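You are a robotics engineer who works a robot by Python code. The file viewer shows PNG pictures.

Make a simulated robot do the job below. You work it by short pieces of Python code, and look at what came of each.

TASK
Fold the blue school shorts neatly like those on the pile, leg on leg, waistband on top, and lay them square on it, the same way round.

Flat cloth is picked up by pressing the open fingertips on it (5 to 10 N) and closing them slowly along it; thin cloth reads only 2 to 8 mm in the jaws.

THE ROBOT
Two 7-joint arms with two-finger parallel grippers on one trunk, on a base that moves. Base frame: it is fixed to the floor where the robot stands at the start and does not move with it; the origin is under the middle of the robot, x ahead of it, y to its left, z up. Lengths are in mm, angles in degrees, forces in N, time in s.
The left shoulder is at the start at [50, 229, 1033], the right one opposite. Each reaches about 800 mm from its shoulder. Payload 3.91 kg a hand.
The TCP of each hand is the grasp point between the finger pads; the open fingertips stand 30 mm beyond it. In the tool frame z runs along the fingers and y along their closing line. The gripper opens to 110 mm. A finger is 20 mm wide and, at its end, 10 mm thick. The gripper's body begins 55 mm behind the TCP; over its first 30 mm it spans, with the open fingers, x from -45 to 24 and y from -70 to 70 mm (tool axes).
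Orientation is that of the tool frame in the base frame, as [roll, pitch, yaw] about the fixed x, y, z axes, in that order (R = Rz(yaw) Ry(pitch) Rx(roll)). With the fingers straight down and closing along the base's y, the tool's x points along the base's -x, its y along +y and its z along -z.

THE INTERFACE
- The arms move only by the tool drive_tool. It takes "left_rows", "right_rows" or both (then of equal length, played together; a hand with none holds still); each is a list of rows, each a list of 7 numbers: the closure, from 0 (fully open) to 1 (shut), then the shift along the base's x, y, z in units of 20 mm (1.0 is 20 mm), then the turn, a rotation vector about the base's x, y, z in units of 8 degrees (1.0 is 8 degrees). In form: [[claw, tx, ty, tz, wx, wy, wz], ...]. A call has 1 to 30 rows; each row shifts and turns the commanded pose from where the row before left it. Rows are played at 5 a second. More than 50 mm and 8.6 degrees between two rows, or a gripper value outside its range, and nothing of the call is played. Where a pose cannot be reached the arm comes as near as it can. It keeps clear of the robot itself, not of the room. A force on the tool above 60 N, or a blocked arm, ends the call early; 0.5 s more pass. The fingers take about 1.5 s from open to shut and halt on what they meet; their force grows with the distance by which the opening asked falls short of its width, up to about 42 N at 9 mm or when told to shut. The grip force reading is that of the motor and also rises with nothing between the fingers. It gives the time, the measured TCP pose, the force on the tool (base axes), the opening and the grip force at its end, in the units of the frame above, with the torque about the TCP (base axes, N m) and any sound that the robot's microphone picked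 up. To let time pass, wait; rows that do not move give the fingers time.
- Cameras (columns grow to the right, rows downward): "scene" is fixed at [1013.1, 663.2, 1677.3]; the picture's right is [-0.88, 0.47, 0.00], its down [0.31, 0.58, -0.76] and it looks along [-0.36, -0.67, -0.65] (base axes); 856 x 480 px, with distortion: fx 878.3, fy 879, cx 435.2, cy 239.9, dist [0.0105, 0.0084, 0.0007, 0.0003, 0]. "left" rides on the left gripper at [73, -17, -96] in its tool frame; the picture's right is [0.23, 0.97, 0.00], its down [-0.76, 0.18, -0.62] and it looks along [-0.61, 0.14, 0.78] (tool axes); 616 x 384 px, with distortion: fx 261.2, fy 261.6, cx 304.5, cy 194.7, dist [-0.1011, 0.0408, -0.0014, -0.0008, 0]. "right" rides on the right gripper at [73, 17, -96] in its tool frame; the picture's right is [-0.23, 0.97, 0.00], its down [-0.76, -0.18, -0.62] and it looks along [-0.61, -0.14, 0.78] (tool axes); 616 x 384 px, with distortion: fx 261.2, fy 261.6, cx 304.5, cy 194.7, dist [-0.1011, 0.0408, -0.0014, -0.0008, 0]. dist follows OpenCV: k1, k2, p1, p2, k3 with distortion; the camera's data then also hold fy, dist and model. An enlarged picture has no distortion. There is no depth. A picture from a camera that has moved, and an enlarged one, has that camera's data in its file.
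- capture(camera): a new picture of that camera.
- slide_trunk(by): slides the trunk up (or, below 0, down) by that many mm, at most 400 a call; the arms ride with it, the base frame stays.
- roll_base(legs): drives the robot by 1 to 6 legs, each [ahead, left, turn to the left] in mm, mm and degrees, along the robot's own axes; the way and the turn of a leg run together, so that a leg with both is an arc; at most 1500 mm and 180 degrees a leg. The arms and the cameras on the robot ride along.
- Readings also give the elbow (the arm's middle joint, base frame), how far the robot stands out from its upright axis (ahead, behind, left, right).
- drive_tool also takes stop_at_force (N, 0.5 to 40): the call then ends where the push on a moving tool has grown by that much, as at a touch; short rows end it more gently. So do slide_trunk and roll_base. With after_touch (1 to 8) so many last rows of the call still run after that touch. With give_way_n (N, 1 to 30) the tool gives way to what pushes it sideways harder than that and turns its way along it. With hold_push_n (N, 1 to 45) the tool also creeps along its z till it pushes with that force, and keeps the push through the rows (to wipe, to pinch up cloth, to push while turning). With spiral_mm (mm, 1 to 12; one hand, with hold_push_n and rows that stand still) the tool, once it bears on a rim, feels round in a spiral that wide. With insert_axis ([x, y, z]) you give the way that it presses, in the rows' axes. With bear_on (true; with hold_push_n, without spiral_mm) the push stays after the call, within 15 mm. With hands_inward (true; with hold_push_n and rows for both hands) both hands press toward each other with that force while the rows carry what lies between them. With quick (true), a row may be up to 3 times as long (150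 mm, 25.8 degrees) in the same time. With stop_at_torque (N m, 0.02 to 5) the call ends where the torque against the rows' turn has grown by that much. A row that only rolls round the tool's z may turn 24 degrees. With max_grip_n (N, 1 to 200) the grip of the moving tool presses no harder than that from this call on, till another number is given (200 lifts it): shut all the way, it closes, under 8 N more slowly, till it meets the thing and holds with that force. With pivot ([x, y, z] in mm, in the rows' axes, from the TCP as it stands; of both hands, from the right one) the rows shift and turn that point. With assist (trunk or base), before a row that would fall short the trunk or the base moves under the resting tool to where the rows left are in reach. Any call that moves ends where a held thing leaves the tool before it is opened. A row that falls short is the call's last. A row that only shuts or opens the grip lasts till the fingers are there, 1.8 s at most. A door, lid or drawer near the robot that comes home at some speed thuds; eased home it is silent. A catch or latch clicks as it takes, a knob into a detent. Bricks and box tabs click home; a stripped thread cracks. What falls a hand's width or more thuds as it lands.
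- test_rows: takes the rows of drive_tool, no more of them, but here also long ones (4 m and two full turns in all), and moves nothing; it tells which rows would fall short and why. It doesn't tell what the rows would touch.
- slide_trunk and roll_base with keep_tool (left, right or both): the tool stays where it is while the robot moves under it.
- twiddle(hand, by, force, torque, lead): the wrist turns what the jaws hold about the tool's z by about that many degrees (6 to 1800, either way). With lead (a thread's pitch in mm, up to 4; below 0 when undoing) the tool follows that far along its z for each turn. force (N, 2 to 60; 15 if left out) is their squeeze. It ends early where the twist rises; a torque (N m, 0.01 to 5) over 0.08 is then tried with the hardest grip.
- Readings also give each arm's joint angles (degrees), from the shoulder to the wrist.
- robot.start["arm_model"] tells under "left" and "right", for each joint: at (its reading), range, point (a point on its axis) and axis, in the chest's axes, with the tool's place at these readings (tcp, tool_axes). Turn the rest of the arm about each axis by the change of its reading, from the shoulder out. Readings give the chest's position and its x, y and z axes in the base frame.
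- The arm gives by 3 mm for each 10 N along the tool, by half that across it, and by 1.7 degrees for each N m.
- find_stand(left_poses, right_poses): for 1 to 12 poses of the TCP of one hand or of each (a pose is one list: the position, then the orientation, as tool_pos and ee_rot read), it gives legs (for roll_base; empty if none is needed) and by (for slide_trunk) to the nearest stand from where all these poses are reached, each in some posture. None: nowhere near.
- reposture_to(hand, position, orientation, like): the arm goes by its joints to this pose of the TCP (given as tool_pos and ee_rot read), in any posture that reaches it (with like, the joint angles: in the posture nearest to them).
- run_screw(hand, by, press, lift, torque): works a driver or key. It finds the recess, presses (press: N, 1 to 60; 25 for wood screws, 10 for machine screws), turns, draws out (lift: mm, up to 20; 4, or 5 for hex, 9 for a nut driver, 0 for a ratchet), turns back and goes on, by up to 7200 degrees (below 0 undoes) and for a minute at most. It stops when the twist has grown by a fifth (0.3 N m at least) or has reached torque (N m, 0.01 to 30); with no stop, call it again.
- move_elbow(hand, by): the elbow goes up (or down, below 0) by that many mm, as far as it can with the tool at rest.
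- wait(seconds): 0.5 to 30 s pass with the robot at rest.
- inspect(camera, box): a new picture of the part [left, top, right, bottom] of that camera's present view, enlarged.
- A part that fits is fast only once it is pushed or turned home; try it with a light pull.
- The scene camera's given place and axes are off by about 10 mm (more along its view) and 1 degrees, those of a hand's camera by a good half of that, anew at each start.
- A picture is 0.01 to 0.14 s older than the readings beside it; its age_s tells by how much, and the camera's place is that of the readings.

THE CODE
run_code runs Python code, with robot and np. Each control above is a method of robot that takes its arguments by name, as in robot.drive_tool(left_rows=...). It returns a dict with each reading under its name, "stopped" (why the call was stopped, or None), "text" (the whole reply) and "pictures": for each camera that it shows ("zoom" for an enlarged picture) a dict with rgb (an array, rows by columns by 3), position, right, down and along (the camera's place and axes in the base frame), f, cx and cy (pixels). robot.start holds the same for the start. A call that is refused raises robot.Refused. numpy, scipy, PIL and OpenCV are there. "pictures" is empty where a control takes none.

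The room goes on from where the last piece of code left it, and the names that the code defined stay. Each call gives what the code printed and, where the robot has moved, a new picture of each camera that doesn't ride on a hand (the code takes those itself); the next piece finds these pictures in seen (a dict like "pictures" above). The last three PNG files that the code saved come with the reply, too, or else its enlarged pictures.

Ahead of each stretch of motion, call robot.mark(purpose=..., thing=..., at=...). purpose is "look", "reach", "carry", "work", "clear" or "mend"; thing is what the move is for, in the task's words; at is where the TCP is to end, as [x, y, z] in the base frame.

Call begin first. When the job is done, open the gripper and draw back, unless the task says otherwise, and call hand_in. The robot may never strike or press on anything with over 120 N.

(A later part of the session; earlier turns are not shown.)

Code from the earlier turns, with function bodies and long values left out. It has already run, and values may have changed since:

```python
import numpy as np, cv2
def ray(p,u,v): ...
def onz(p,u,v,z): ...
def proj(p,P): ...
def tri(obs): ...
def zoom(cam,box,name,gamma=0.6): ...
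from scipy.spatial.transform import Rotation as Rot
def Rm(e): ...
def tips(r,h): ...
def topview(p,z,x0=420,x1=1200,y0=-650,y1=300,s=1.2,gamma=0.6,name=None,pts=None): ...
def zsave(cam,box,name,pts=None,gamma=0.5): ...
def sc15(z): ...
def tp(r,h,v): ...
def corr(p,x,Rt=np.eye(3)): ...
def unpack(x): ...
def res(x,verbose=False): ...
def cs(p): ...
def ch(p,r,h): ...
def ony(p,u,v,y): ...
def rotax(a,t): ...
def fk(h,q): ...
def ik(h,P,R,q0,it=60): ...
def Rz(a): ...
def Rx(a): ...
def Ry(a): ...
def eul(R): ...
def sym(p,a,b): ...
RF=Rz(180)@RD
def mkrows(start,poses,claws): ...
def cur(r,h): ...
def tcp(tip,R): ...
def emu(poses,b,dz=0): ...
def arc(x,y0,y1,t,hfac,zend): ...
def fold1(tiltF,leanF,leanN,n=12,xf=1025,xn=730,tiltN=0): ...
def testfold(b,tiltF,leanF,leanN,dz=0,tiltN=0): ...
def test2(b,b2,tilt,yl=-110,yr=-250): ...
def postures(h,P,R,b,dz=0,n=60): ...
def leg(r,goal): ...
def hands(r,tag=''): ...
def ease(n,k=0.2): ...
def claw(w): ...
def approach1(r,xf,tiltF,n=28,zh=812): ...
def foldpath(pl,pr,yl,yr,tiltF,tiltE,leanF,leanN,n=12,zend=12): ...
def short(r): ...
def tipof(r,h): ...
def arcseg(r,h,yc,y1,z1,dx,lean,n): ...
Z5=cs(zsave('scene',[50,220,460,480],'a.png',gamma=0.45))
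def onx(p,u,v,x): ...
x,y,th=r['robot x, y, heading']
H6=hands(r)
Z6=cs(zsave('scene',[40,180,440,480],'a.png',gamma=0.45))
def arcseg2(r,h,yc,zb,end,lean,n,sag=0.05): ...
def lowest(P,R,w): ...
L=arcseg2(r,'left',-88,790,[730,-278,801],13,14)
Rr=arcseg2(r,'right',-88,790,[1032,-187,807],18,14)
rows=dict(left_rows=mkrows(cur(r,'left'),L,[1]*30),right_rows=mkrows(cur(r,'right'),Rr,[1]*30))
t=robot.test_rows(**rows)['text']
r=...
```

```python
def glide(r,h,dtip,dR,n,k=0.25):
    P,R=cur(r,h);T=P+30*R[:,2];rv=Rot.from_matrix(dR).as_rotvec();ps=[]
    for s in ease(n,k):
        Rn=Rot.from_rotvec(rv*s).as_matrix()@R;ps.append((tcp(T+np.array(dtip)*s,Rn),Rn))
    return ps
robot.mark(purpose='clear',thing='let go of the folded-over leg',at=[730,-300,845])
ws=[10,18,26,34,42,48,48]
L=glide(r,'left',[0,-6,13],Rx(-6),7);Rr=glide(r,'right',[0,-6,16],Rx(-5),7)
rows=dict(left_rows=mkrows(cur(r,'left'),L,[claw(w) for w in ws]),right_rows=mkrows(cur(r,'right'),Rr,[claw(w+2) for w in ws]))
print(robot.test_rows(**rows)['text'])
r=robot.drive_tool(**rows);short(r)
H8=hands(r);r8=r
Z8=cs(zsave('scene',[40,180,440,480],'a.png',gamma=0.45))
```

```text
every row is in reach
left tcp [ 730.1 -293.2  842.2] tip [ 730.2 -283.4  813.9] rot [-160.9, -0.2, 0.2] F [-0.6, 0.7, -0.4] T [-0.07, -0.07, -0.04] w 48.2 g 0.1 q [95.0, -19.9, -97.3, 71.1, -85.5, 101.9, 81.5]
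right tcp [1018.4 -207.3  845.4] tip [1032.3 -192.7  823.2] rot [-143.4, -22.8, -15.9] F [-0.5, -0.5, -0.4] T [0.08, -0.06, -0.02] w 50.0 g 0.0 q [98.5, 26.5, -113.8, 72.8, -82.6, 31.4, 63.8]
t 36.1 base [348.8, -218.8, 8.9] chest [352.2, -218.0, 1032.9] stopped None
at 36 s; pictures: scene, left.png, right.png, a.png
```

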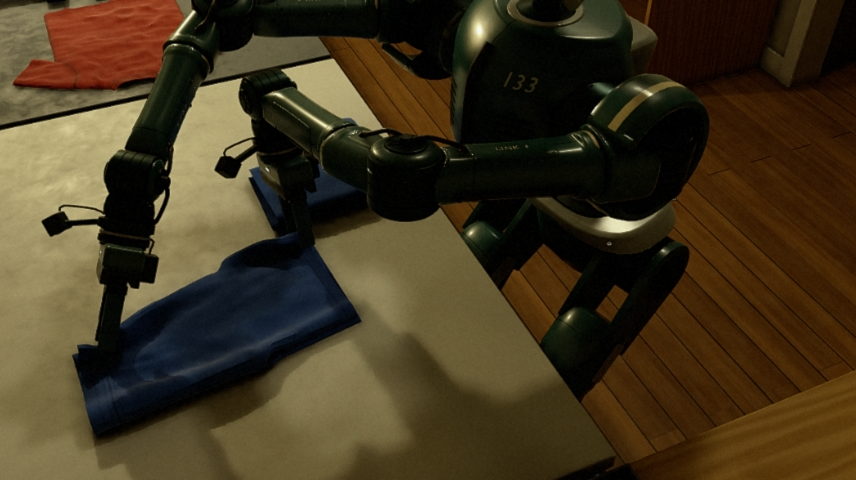

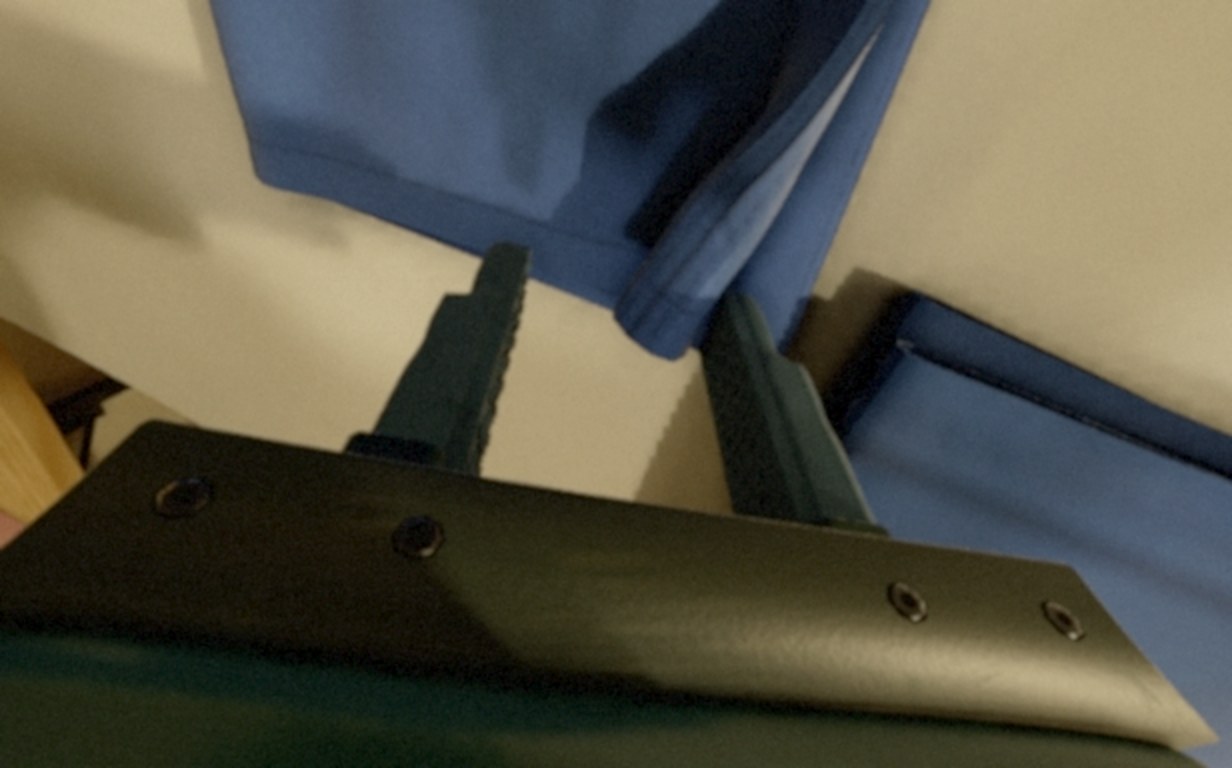

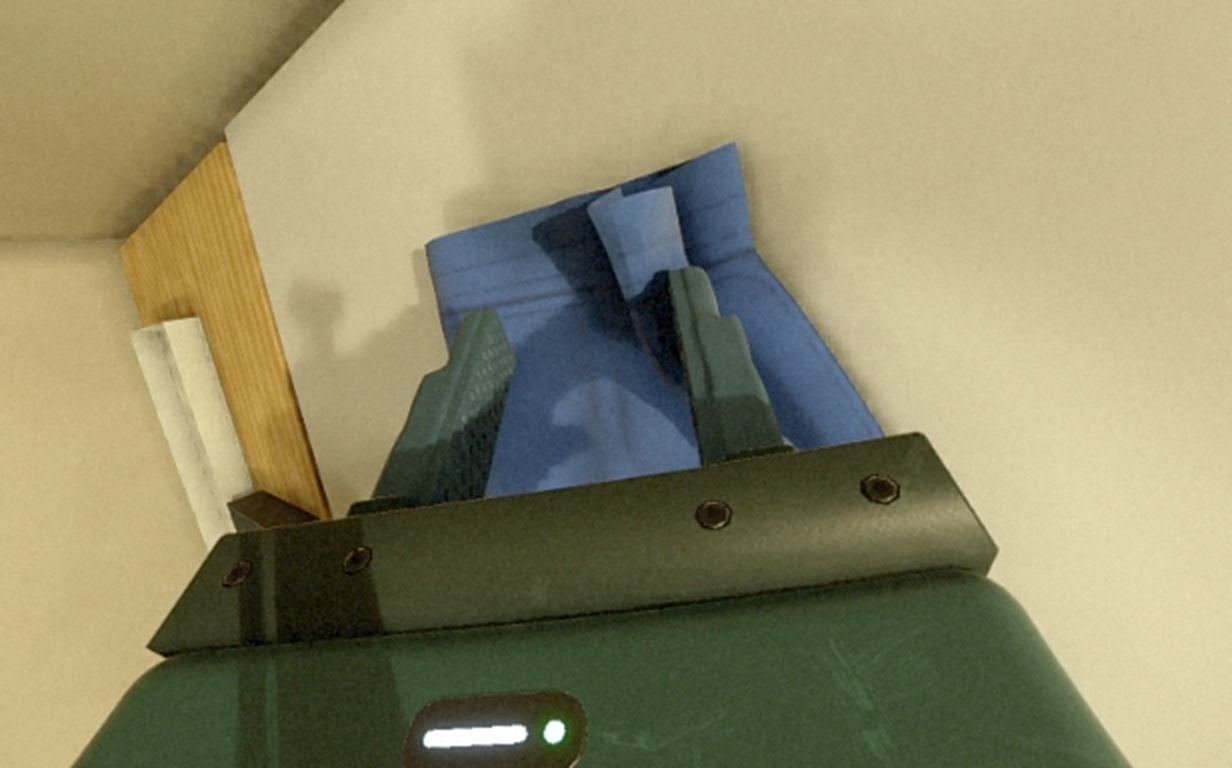

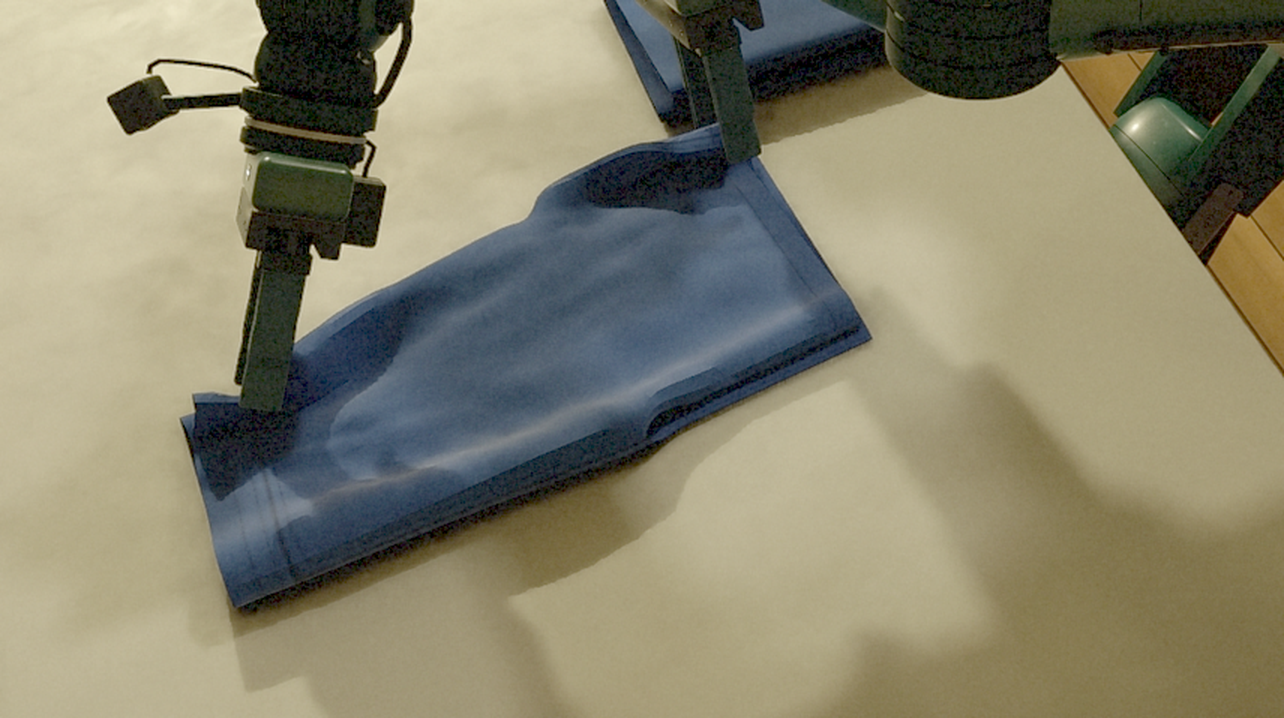

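```python
def through(r,h,keys,ns):
    # keys: list of (tip, R); linear pieces, lightly smoothed
    P,R=cur(r,h);T=P+30*R[:,2];tipsl=[T];Rs=[R]
    for (Tk,Rk),n in zip(keys,ns):
        T0,R0_=tipsl[-1],Rs[-1];rv=Rot.from_matrix(Rk@R0_.T).as_rotvec()
        for i in range(1,n+1):
            tipsl.append(T0+(np.array(Tk,float)-T0)*i/n);Rs.append(Rot.from_rotvec(rv*i/n).as_matrix()@R0_)
    A=np.array(tipsl);B=A.copy();B[1:-1]=(A[:-2]+2*A[1:-1]+A[2:])/4
    return [(tcp(t,R_),R_) for t,R_ in zip(B[1:],Rs[1:])]
RlC=cur(r,'left')[1];RrC=cur(r,'right')[1]
L=through(r,'left',[([730,-315,830],Rx(-18)@RlC),([735,-312,880],Rx(-22)@RlC)],[5,4])
Rr=through(r,'right',[([1032,-232,834],Rx(-14)@RrC),([1025,-250,885],Rx(-28)@RrC)],[5,4])
rows=dict(left_rows=mkrows(cur(r,'left'),L,[claw(48)]*9),right_rows=mkrows(cur(r,'right'),Rr,[claw(50)]*9))
t=robot.test_rows(**rows)['text'];print(t)
if 'every row' in t:
    r=robot.drive_tool(**rows);short(r)
    H9=hands(r);r9=r
    Z9=cs(zsave('scene',[40,180,440,480],'a.png',gamma=0.45))
```

```text
every row is in reach
left tcp [ 734.8 -310.   910.1] tip [ 734.9 -311.5  880.1] rot [177.2, -0.2, 0.0] F [0.1, 0.3, 0.0] T [-0.04, 0.01, 0.0] w 48.2 g 0.1 q [97.0, -9.4, -84.8, 81.0, -83.7, 92.3, 82.2]
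right tcp [1010.2 -253.2  912. ] tip [1024.1 -250.7  885.5] rot [-174.2, -27.4, -2.4] F [-0.4, -0.1, -0.1] T [0.02, -0.06, -0.01] w 50.0 g 0.1 q [112.2, 21.0, -119.7, 72.2, -84.8, 57.8, 60.9]
t 38.6 base [348.8, -218.8, 8.9] chest [352.2, -217.9, 1032.9] stopped None
at 39 s; pictures: scene, left.png, right.png, a.png
```

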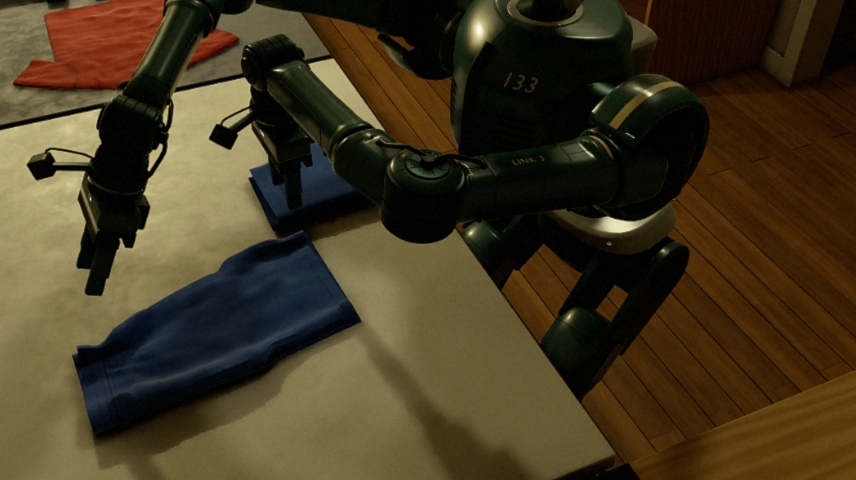

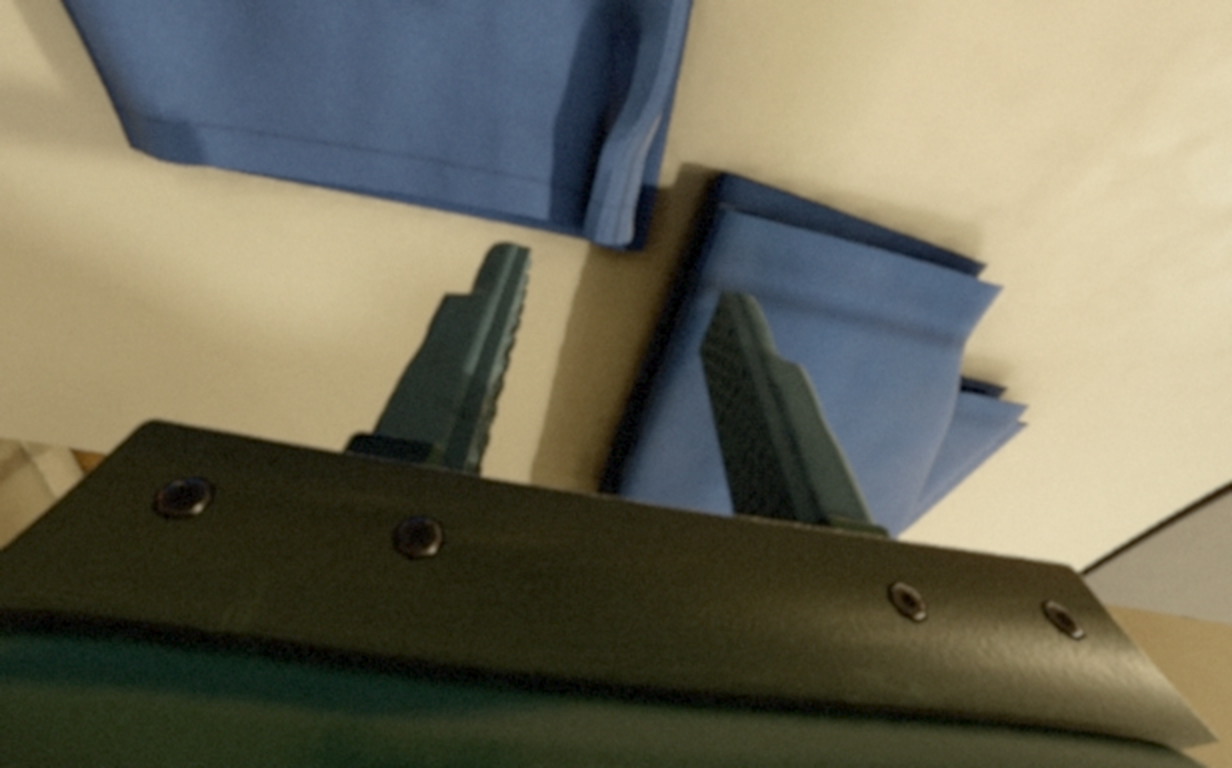

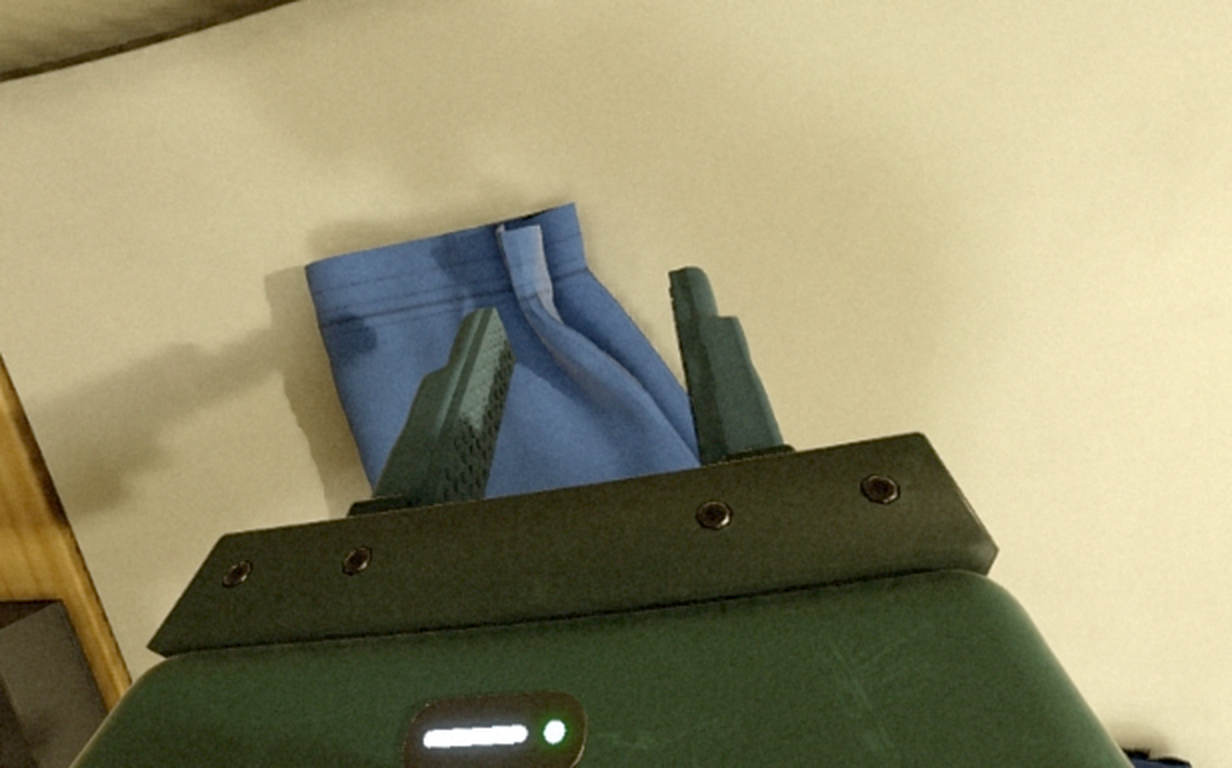

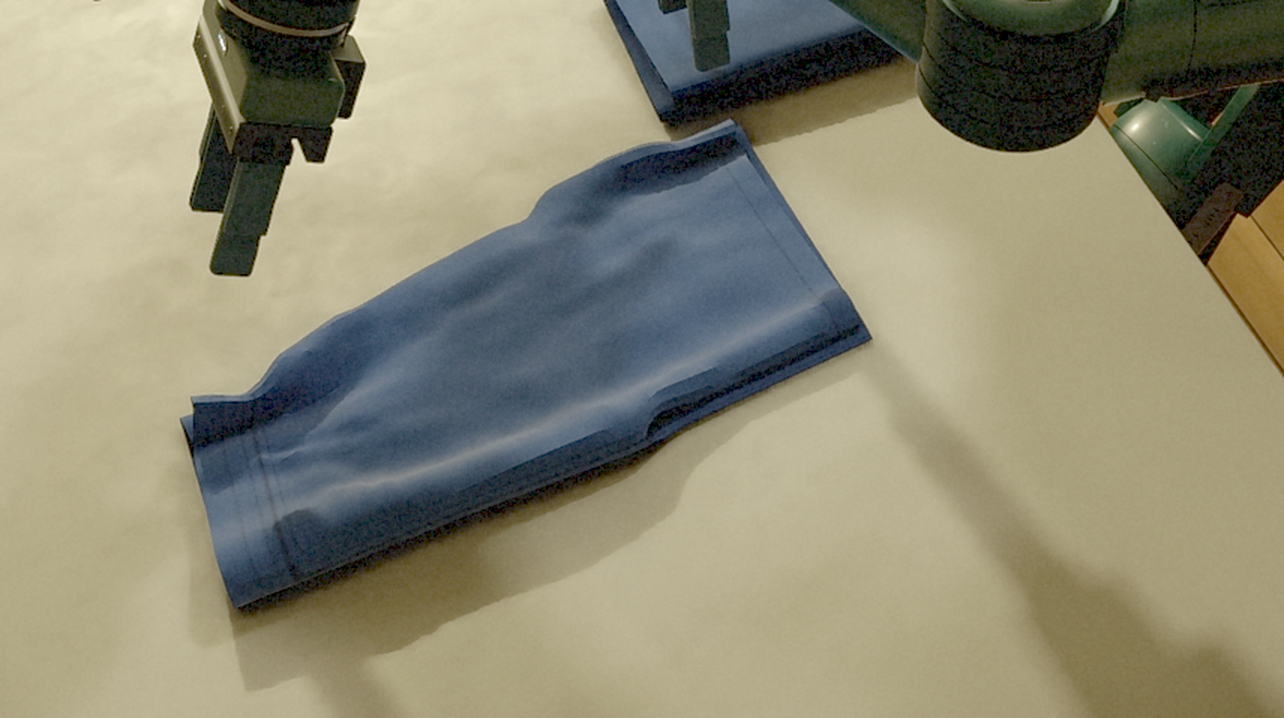

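```python
ZA=ch(zsave('left',[240,0,400,150],'a.png',gamma=0.5),r,'left')
ZBr=ch(zsave('right',[140,85,360,250],'b.png',gamma=0.5),r,'right')
ZC=cs(zsave('scene',[60,300,200,445],'c.png',gamma=0.4))
```

```text
at 39 s; pictures: a.png, b.png, c.png
```

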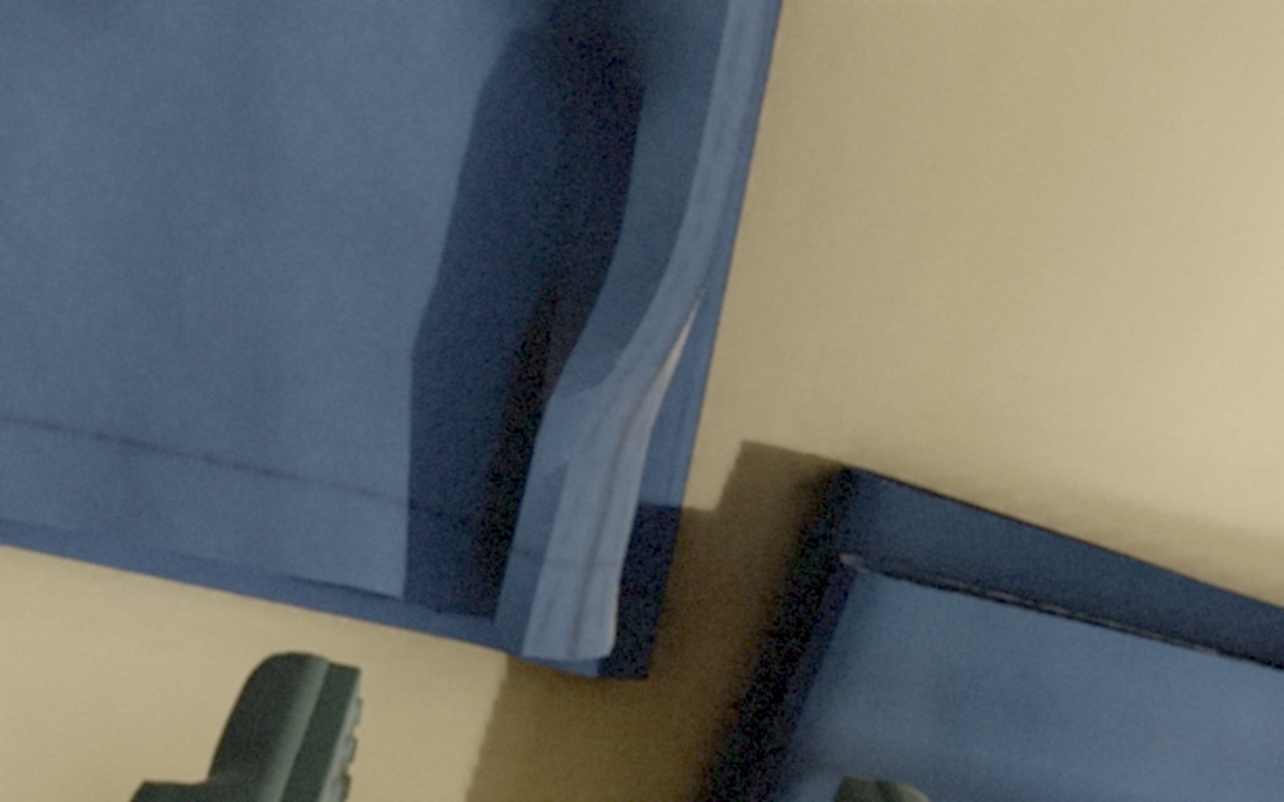

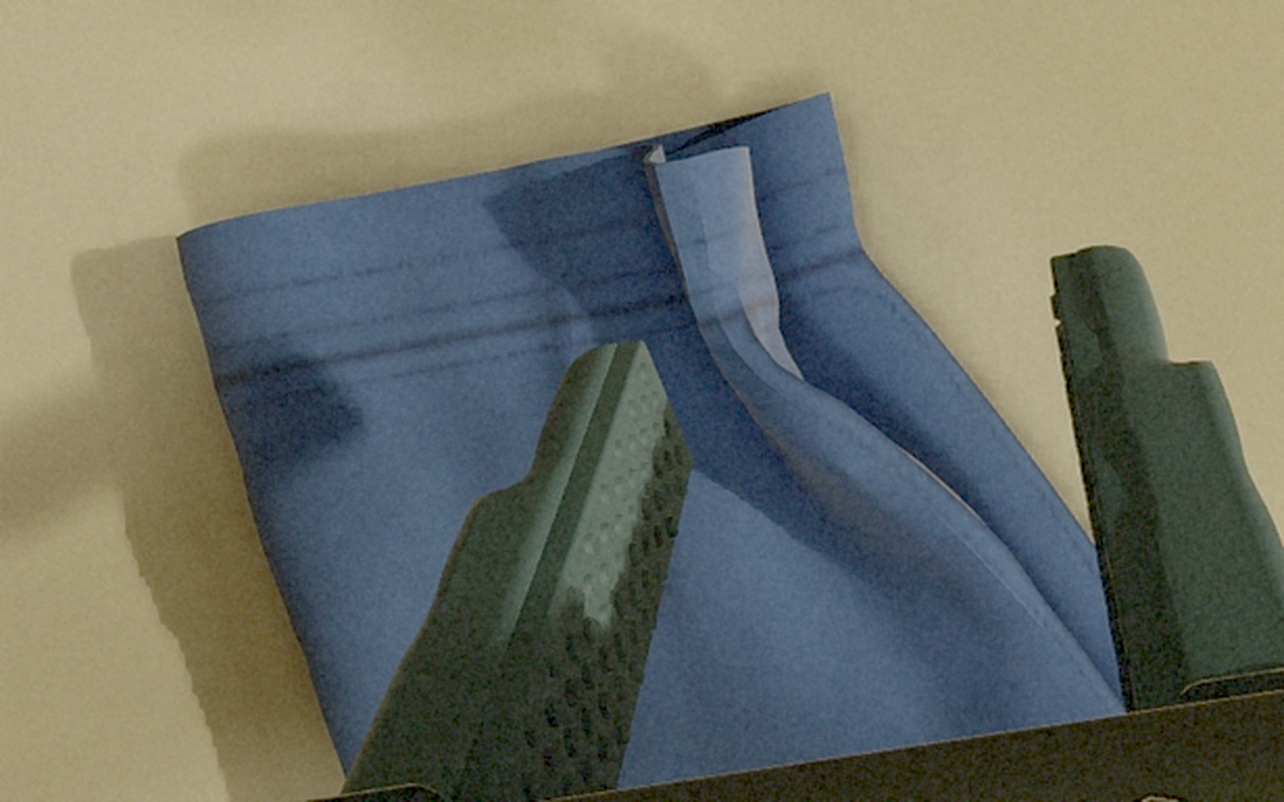

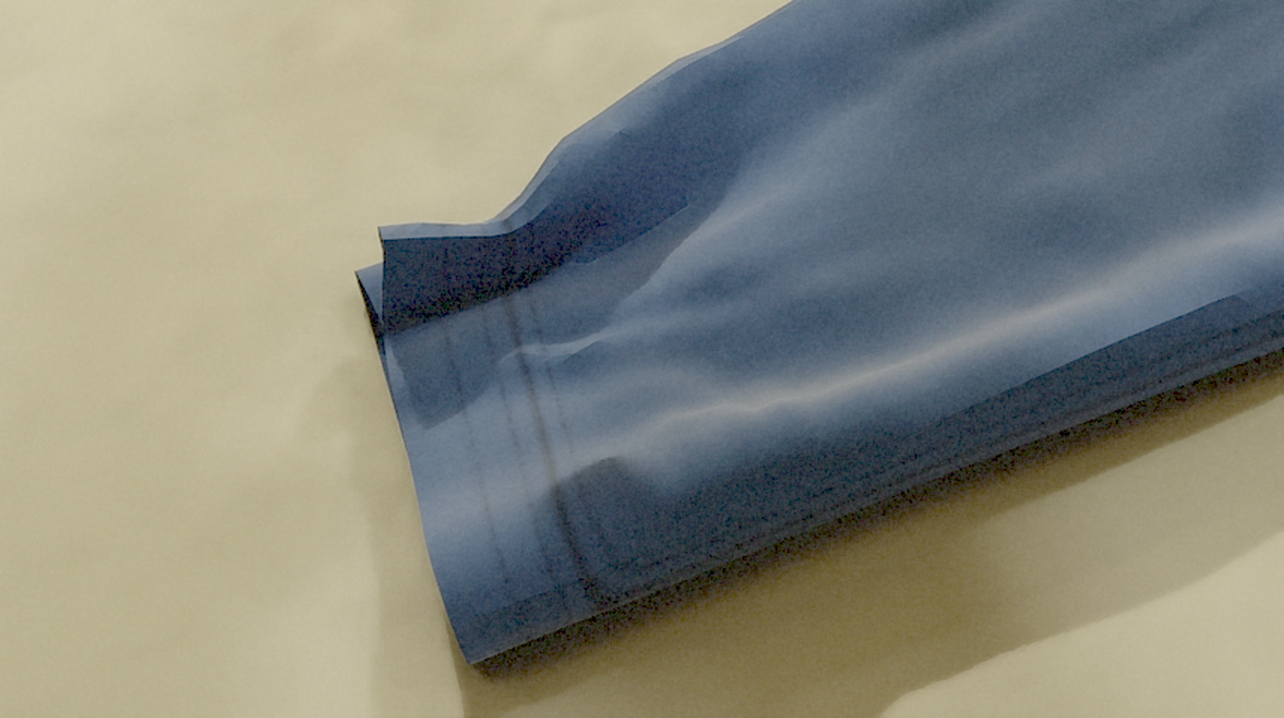

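```python
print('waist flap outer',tri([(ZC,380,226),(ZBr,748,148)]))
print('waist flap inner',tri([(ZC,385,240),(ZBr,650,160)]))
print('waist lower corner',tri([(ZC,356,271),(ZBr,829,93)]))
print('waist root',onz(ZC,384,340,793).round(),onz(ZC,515,290,793).round(),onz(ZC,690,207,793).round())
print('waist fold',tri([(ZC,470,663),(ZBr,178,240)]))
print('hem flap outer',tri([(Z9,732,120),(ZA,610,655)]))
print('hem flap inner',tri([(Z9,737,127),(ZA,525,655)]))
print('hem root',onz(ZA,495,618,793).round(),onz(ZA,545,400,793).round(),onz(Z9,745,152,793).round())
print('hem lower corner',onz(ZA,648,680,792).round())
topview(cs(seen['scene']),797,x0=650,x1=1120,y0=-420,y1=20,s=2.2,name='top.png',gamma=0.5)
```

```text
waist flap outer (array([1061.1, -221. ,  814.9]), [3.7, 3.7])
waist flap inner (array([1061. , -205.9,  824.6]), [4.3, 4.3])
waist lower corner (array([1071.1, -232.3,  791.2]), [3.8, 3.8])
waist root [1066. -202.  793.] [1032. -204.  793.] [ 985. -211.  793.]
waist fold (array([1071.6,  -86.1,  799.1]), [4.0, 4.0])
hem flap outer (array([ 712. , -325.8,  786.6]), [2.7, 2.7])
hem flap inner (array([ 713. , -310.8,  793.8]), [1.6, 1.6])
hem root [ 719. -305.  793.] [ 753. -305.  793.] [ 715. -288.  793.]
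hem lower corner [ 714. -332.  792.]
at 39 s; pictures: top.png
```

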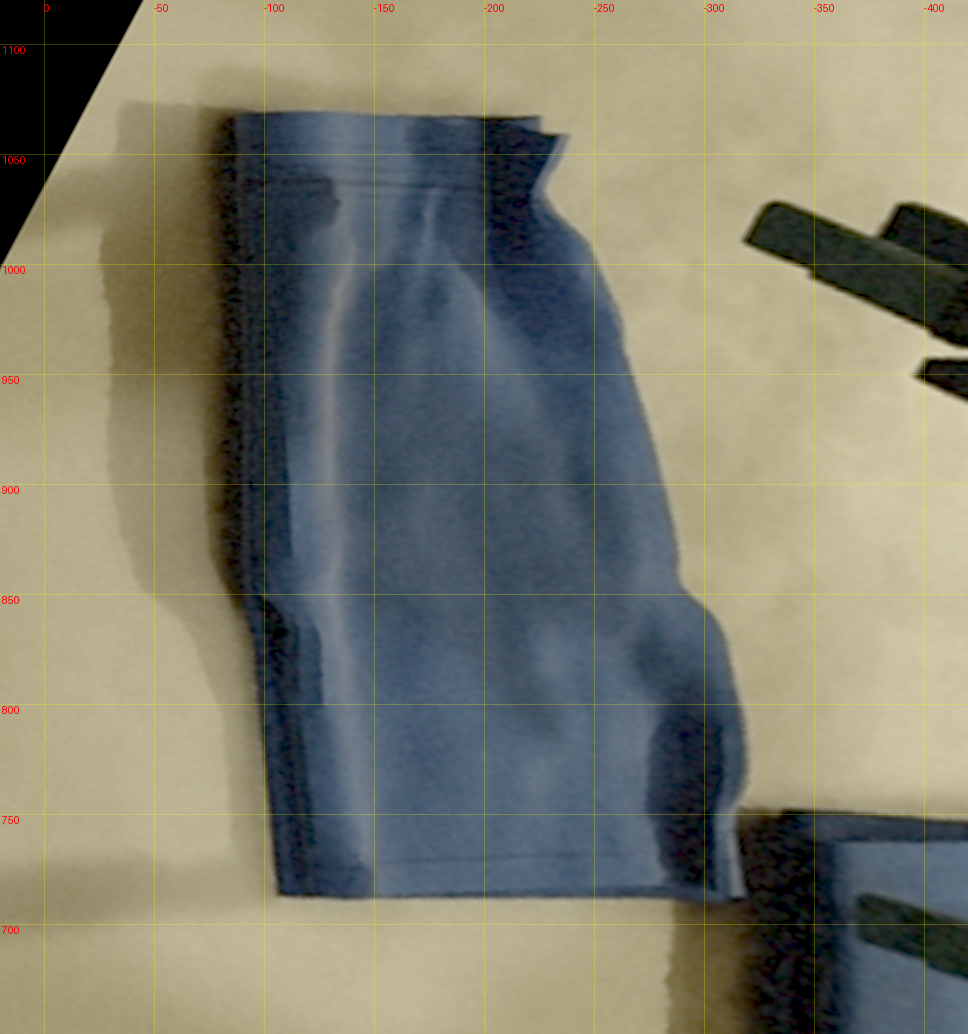

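```python
robot.mark(purpose='work',thing='smooth the curled corners of the blue shorts flat',at=[733,-314,816])
RfS=Rx(0)@Ry(-22)@RF
L=through(r,'left',[([733,-279,832],RF),([733,-281,801],RF),([733,-296,793],RF),([733,-315,785],RF),([733,-315,785],RF)],[4,3,3,4,2])
Rr=through(r,'right',[([1042,-182,842],RfS),([1043,-184,809],RfS),([1043,-200,799],RfS),([1043,-221,789.5],RfS),([1043,-221,789.5],RfS)],[4,3,3,4,2])
cl=[claw(w) for w in [36,24,12,2]+[2]*20]
rows=dict(left_rows=mkrows(cur(r,'left'),L,cl),right_rows=mkrows(cur(r,'right'),Rr,cl))
t=robot.test_rows(**rows)['text'];print(t)
if 'every row' in t:
    r=robot.drive_tool(**rows);short(r)
    H10=hands(r);r10=r
    Z10=cs(zsave('scene',[40,180,440,480],'a.png',gamma=0.45))
```

```text
every row is in reach
left tcp [ 732.8 -315.4  815.9] tip [ 732.8 -315.5  785.9] rot [179.9, 0.0, 0.0] F [0.2, 1.4, 2.1] T [-0.05, 0.02, 0.0] w 0.0 g 29.3 q [88.8, -11.9, -93.9, 79.5, -90.4, 86.1, 82.6]
right tcp [1032.2 -219.8  818.1] tip [1043.4 -219.7  790.3] rot [-179.8, -22.0, 0.0] F [-0.4, 1.3, 3.0] T [0.02, -0.07, -0.01] w 0.0 g 32.3 q [98.3, 8.0, -119.6, 50.5, -82.7, 59.5, 52.7]
t 41.9 base [348.8, -218.8, 8.9] chest [351.9, -217.8, 1033.0] stopped None
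at 42 s; pictures: scene, left.png, right.png, a.png
```

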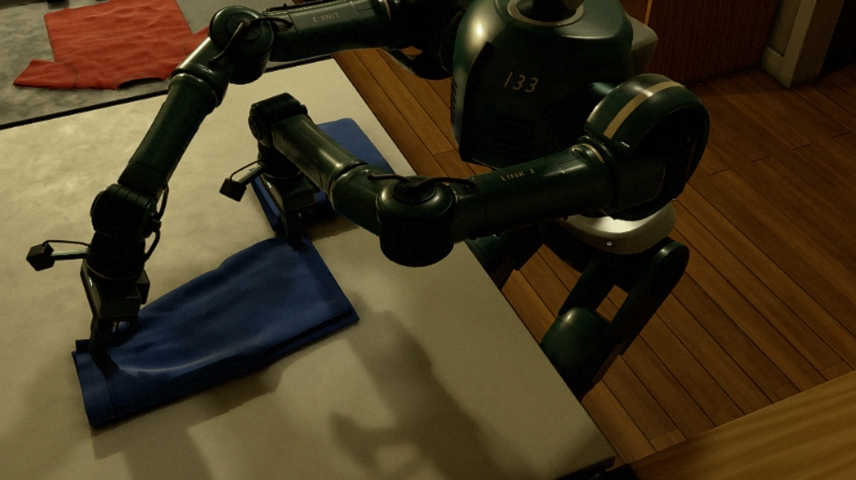

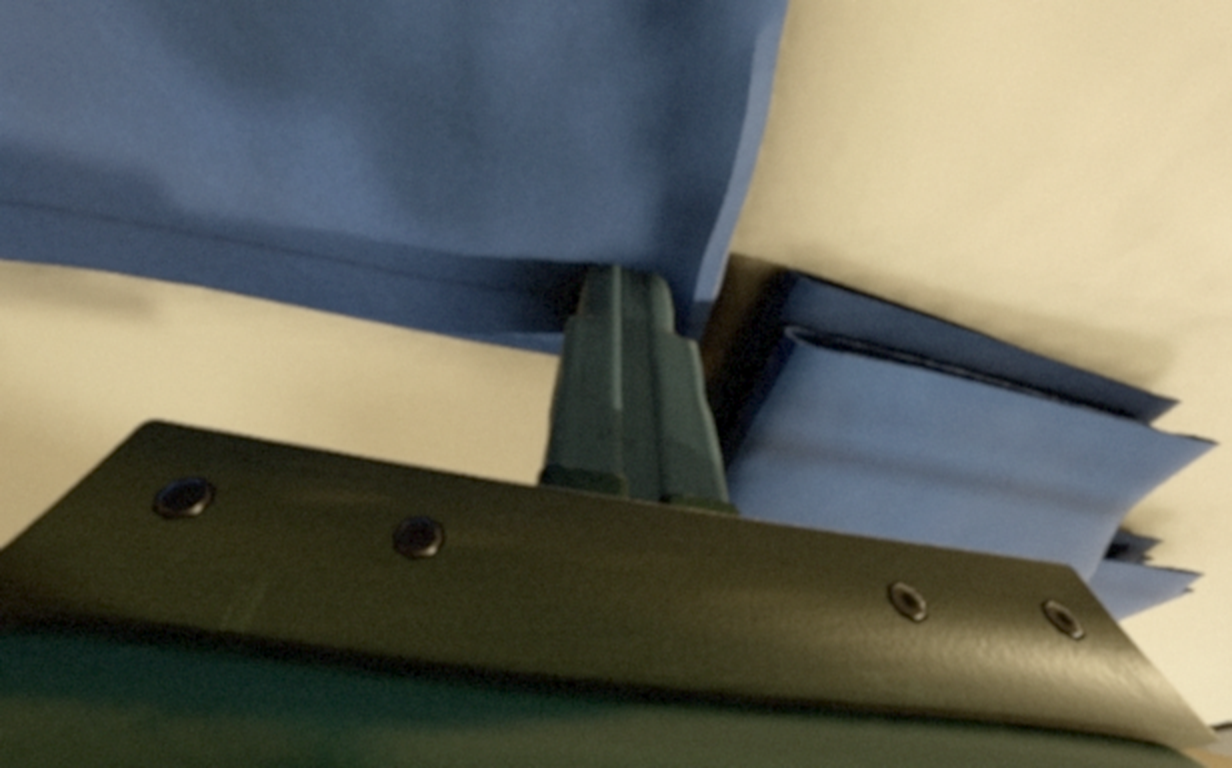

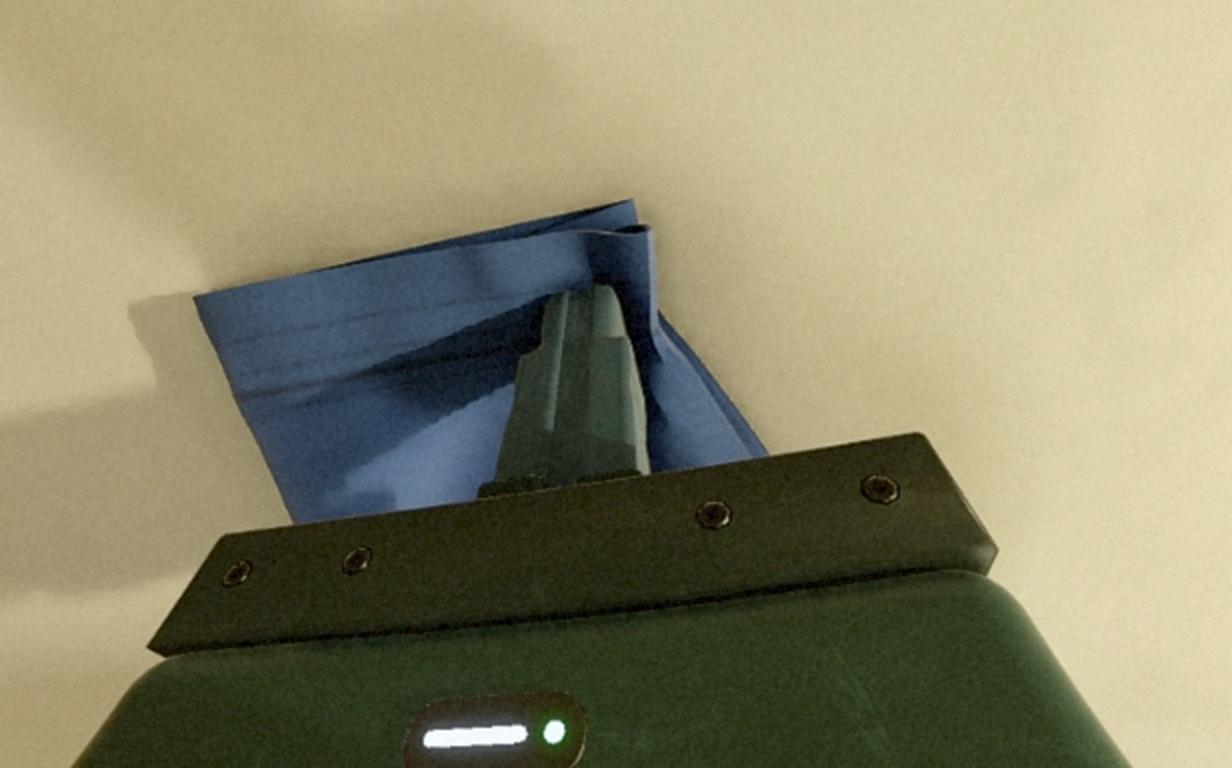

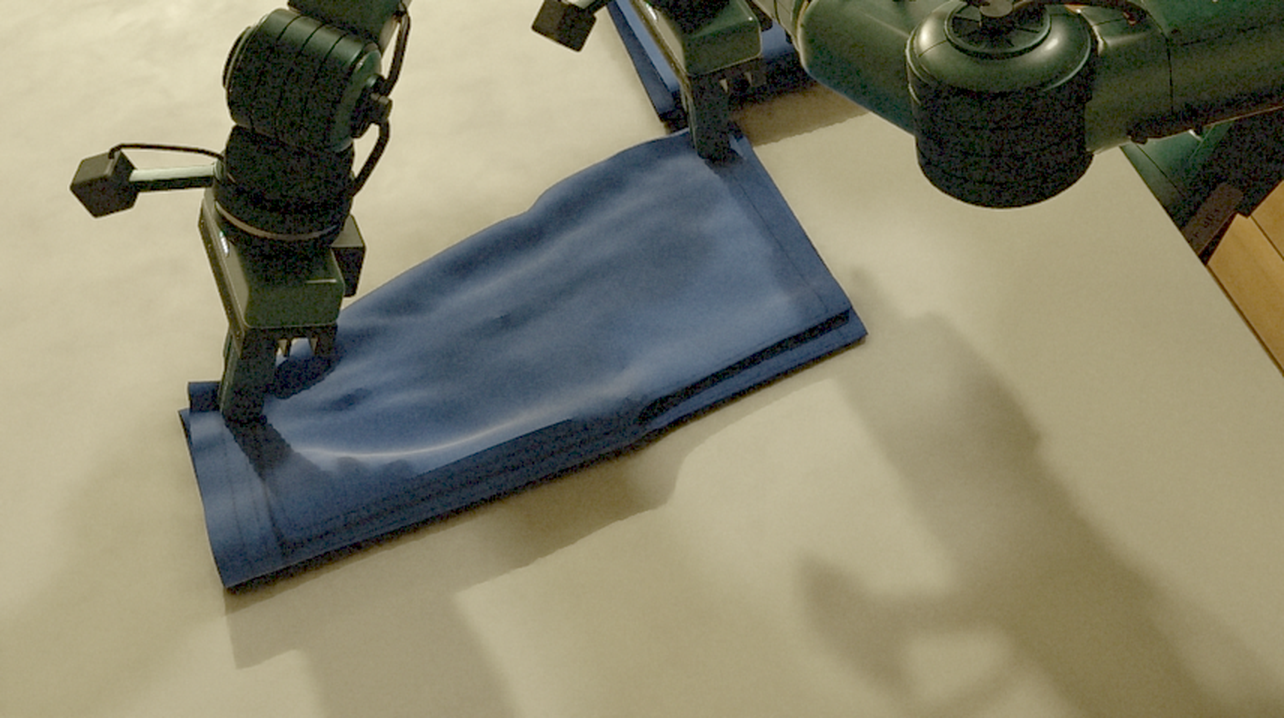

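```python
def ironrows(back,wmax,dz):
    rows=[[claw(0),0,back/4/20,0,0,0,0] for _ in range(4)]
    n=5
    for i in range(1,n+1): rows.append([claw(wmax*i/n),0,-wmax/2/n/20,(dz/20 if i==1 else 0),0,0,0])
    rows+=[[claw(wmax),0,0,0,0,0,0]]*2
    return rows
r=robot.drive_tool(left_rows=ironrows(11,18,-1.0),right_rows=ironrows(13,22,-0.8));short(r)
H11=hands(r);r11=r
Z11=cs(zsave('scene',[40,180,440,480],'a.png',gamma=0.45))
```

```text
left tcp [ 732.9 -312.2  815.4] tip [ 733.1 -312.3  785.4] rot [179.8, -0.3, 0.2] F [0.8, 2.1, 5.1] T [0.0, -0.01, 0.0] w 17.5 g 0.1 q [89.0, -11.3, -93.8, 80.3, -90.6, 86.1, 83.0]
right tcp [1031.5 -216.8  818.4] tip [1042.9 -216.8  790.7] rot [-179.8, -22.4, -0.4] F [-1.1, 1.1, 3.7] T [0.02, 0.0, 0.01] w 21.2 g 0.0 q [99.2, 7.1, -121.8, 50.5, -80.9, 58.6, 53.4]
t 44.1 base [348.8, -218.8, 8.9] chest [351.5, -217.7, 1031.5] stopped None
at 44 s; pictures: scene, left.png, right.png, a.png
```

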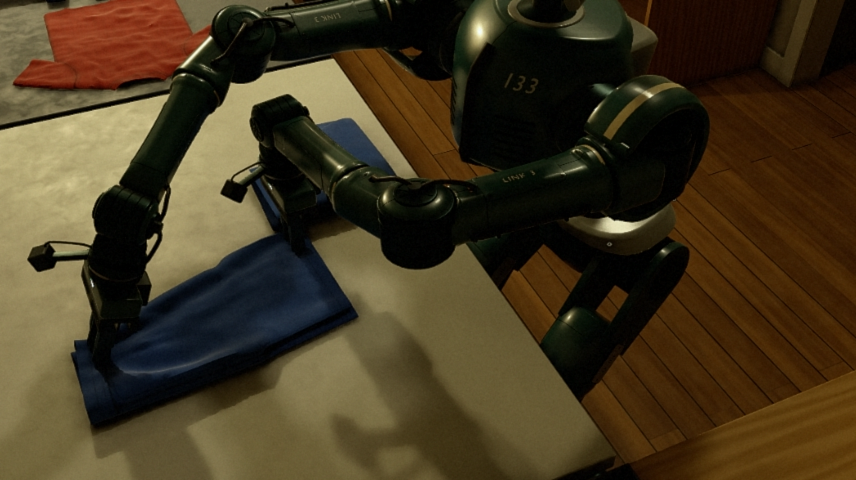

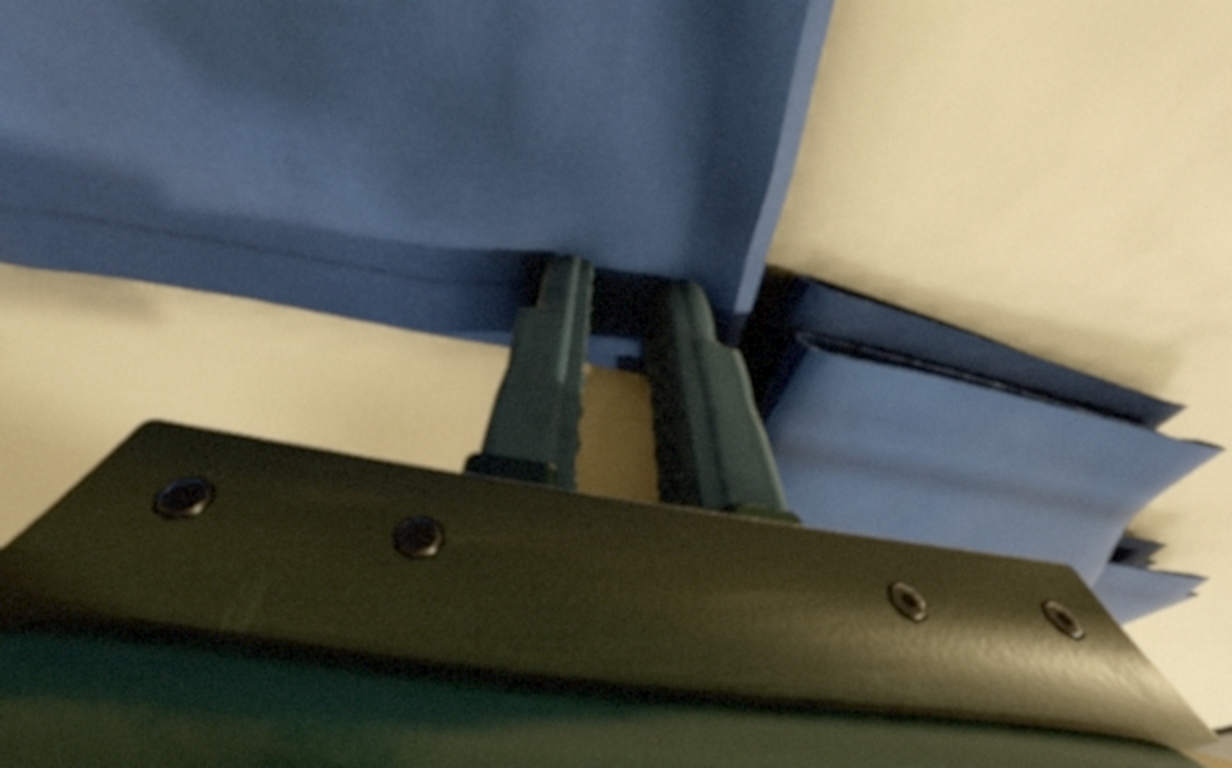

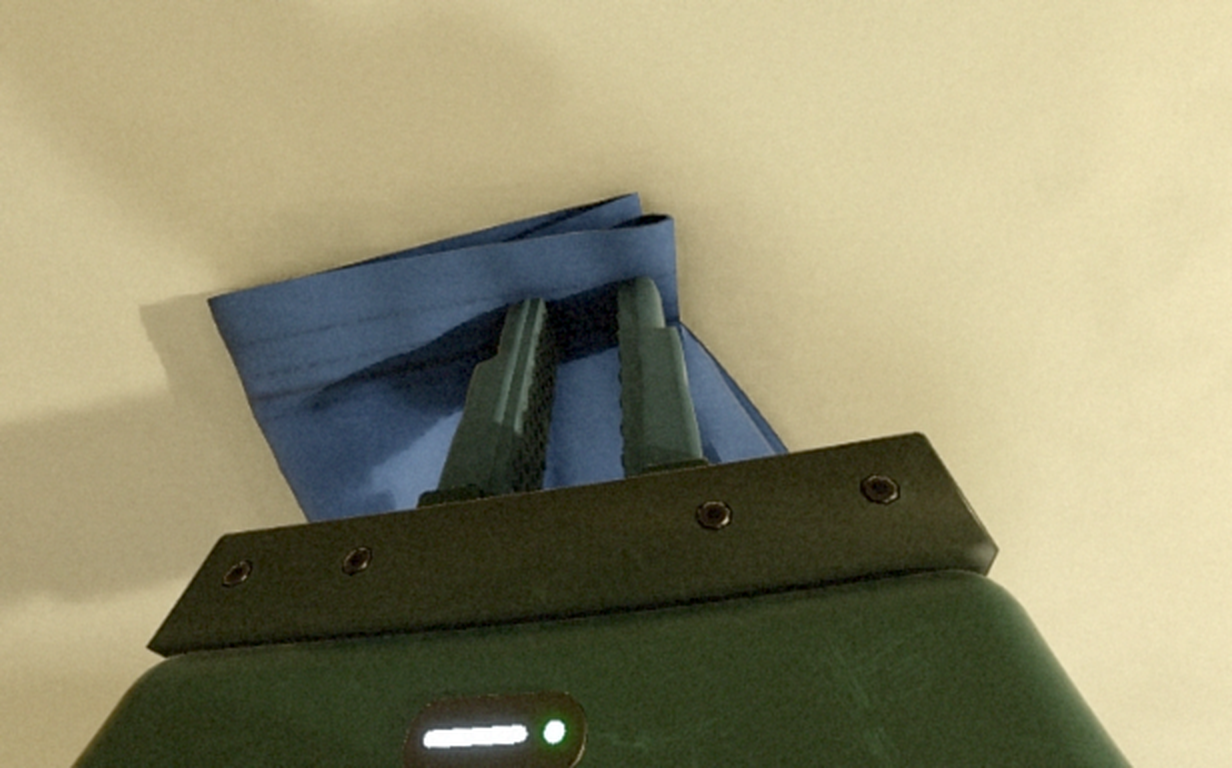

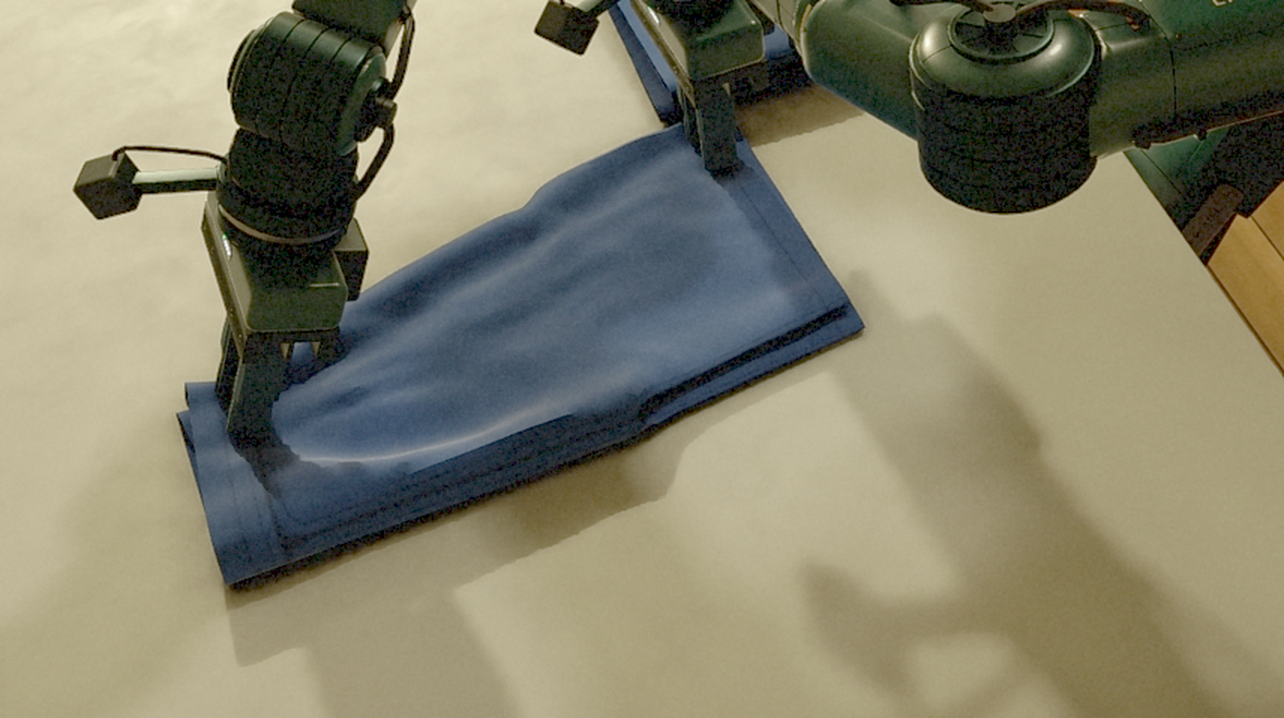

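```python
robot.mark(purpose='clear',thing='lift off the smoothed corners',at=[740,-300,870])
L=through(r,'left',[([733,-312,805],RF),([742,-300,840],RF)],[2,3])
Rr=through(r,'right',[([1041,-217,810],RfS),([1030,-222,845],RfS)],[2,3])
rows=dict(left_rows=mkrows(cur(r,'left'),L,[claw(w) for w in (18,18,24,30,36)]),right_rows=mkrows(cur(r,'right'),Rr,[claw(w) for w in (22,22,26,31,36)]))
r=robot.drive_tool(**rows);short(r)
H12=hands(r);r12=r
Z12=cs(zsave('scene',[40,180,440,480],'a.png',gamma=0.45))
```

```text
left tcp [ 742.1 -301.3  868.9] tip [ 742.1 -301.2  838.9] rot [-179.9, 0.0, -0.2] F [-0.2, 0.2, 0.0] T [-0.03, -0.03, 0.0] w 35.5 g 0.1 q [94.0, -9.6, -89.1, 80.1, -86.2, 91.0, 80.8]
right tcp [1018.4 -224.2  870.9] tip [1029.4 -224.2  843. ] rot [179.9, -21.6, 0.1] F [-0.6, -0.4, -0.1] T [0.07, -0.08, 0.01] w 36.0 g 0.0 q [105.8, 10.7, -120.1, 57.3, -79.6, 63.3, 54.1]
t 45.5 base [348.8, -218.8, 8.9] chest [351.9, -218.0, 1031.5] stopped None
at 46 s; pictures: scene, left.png, right.png, a.png
```

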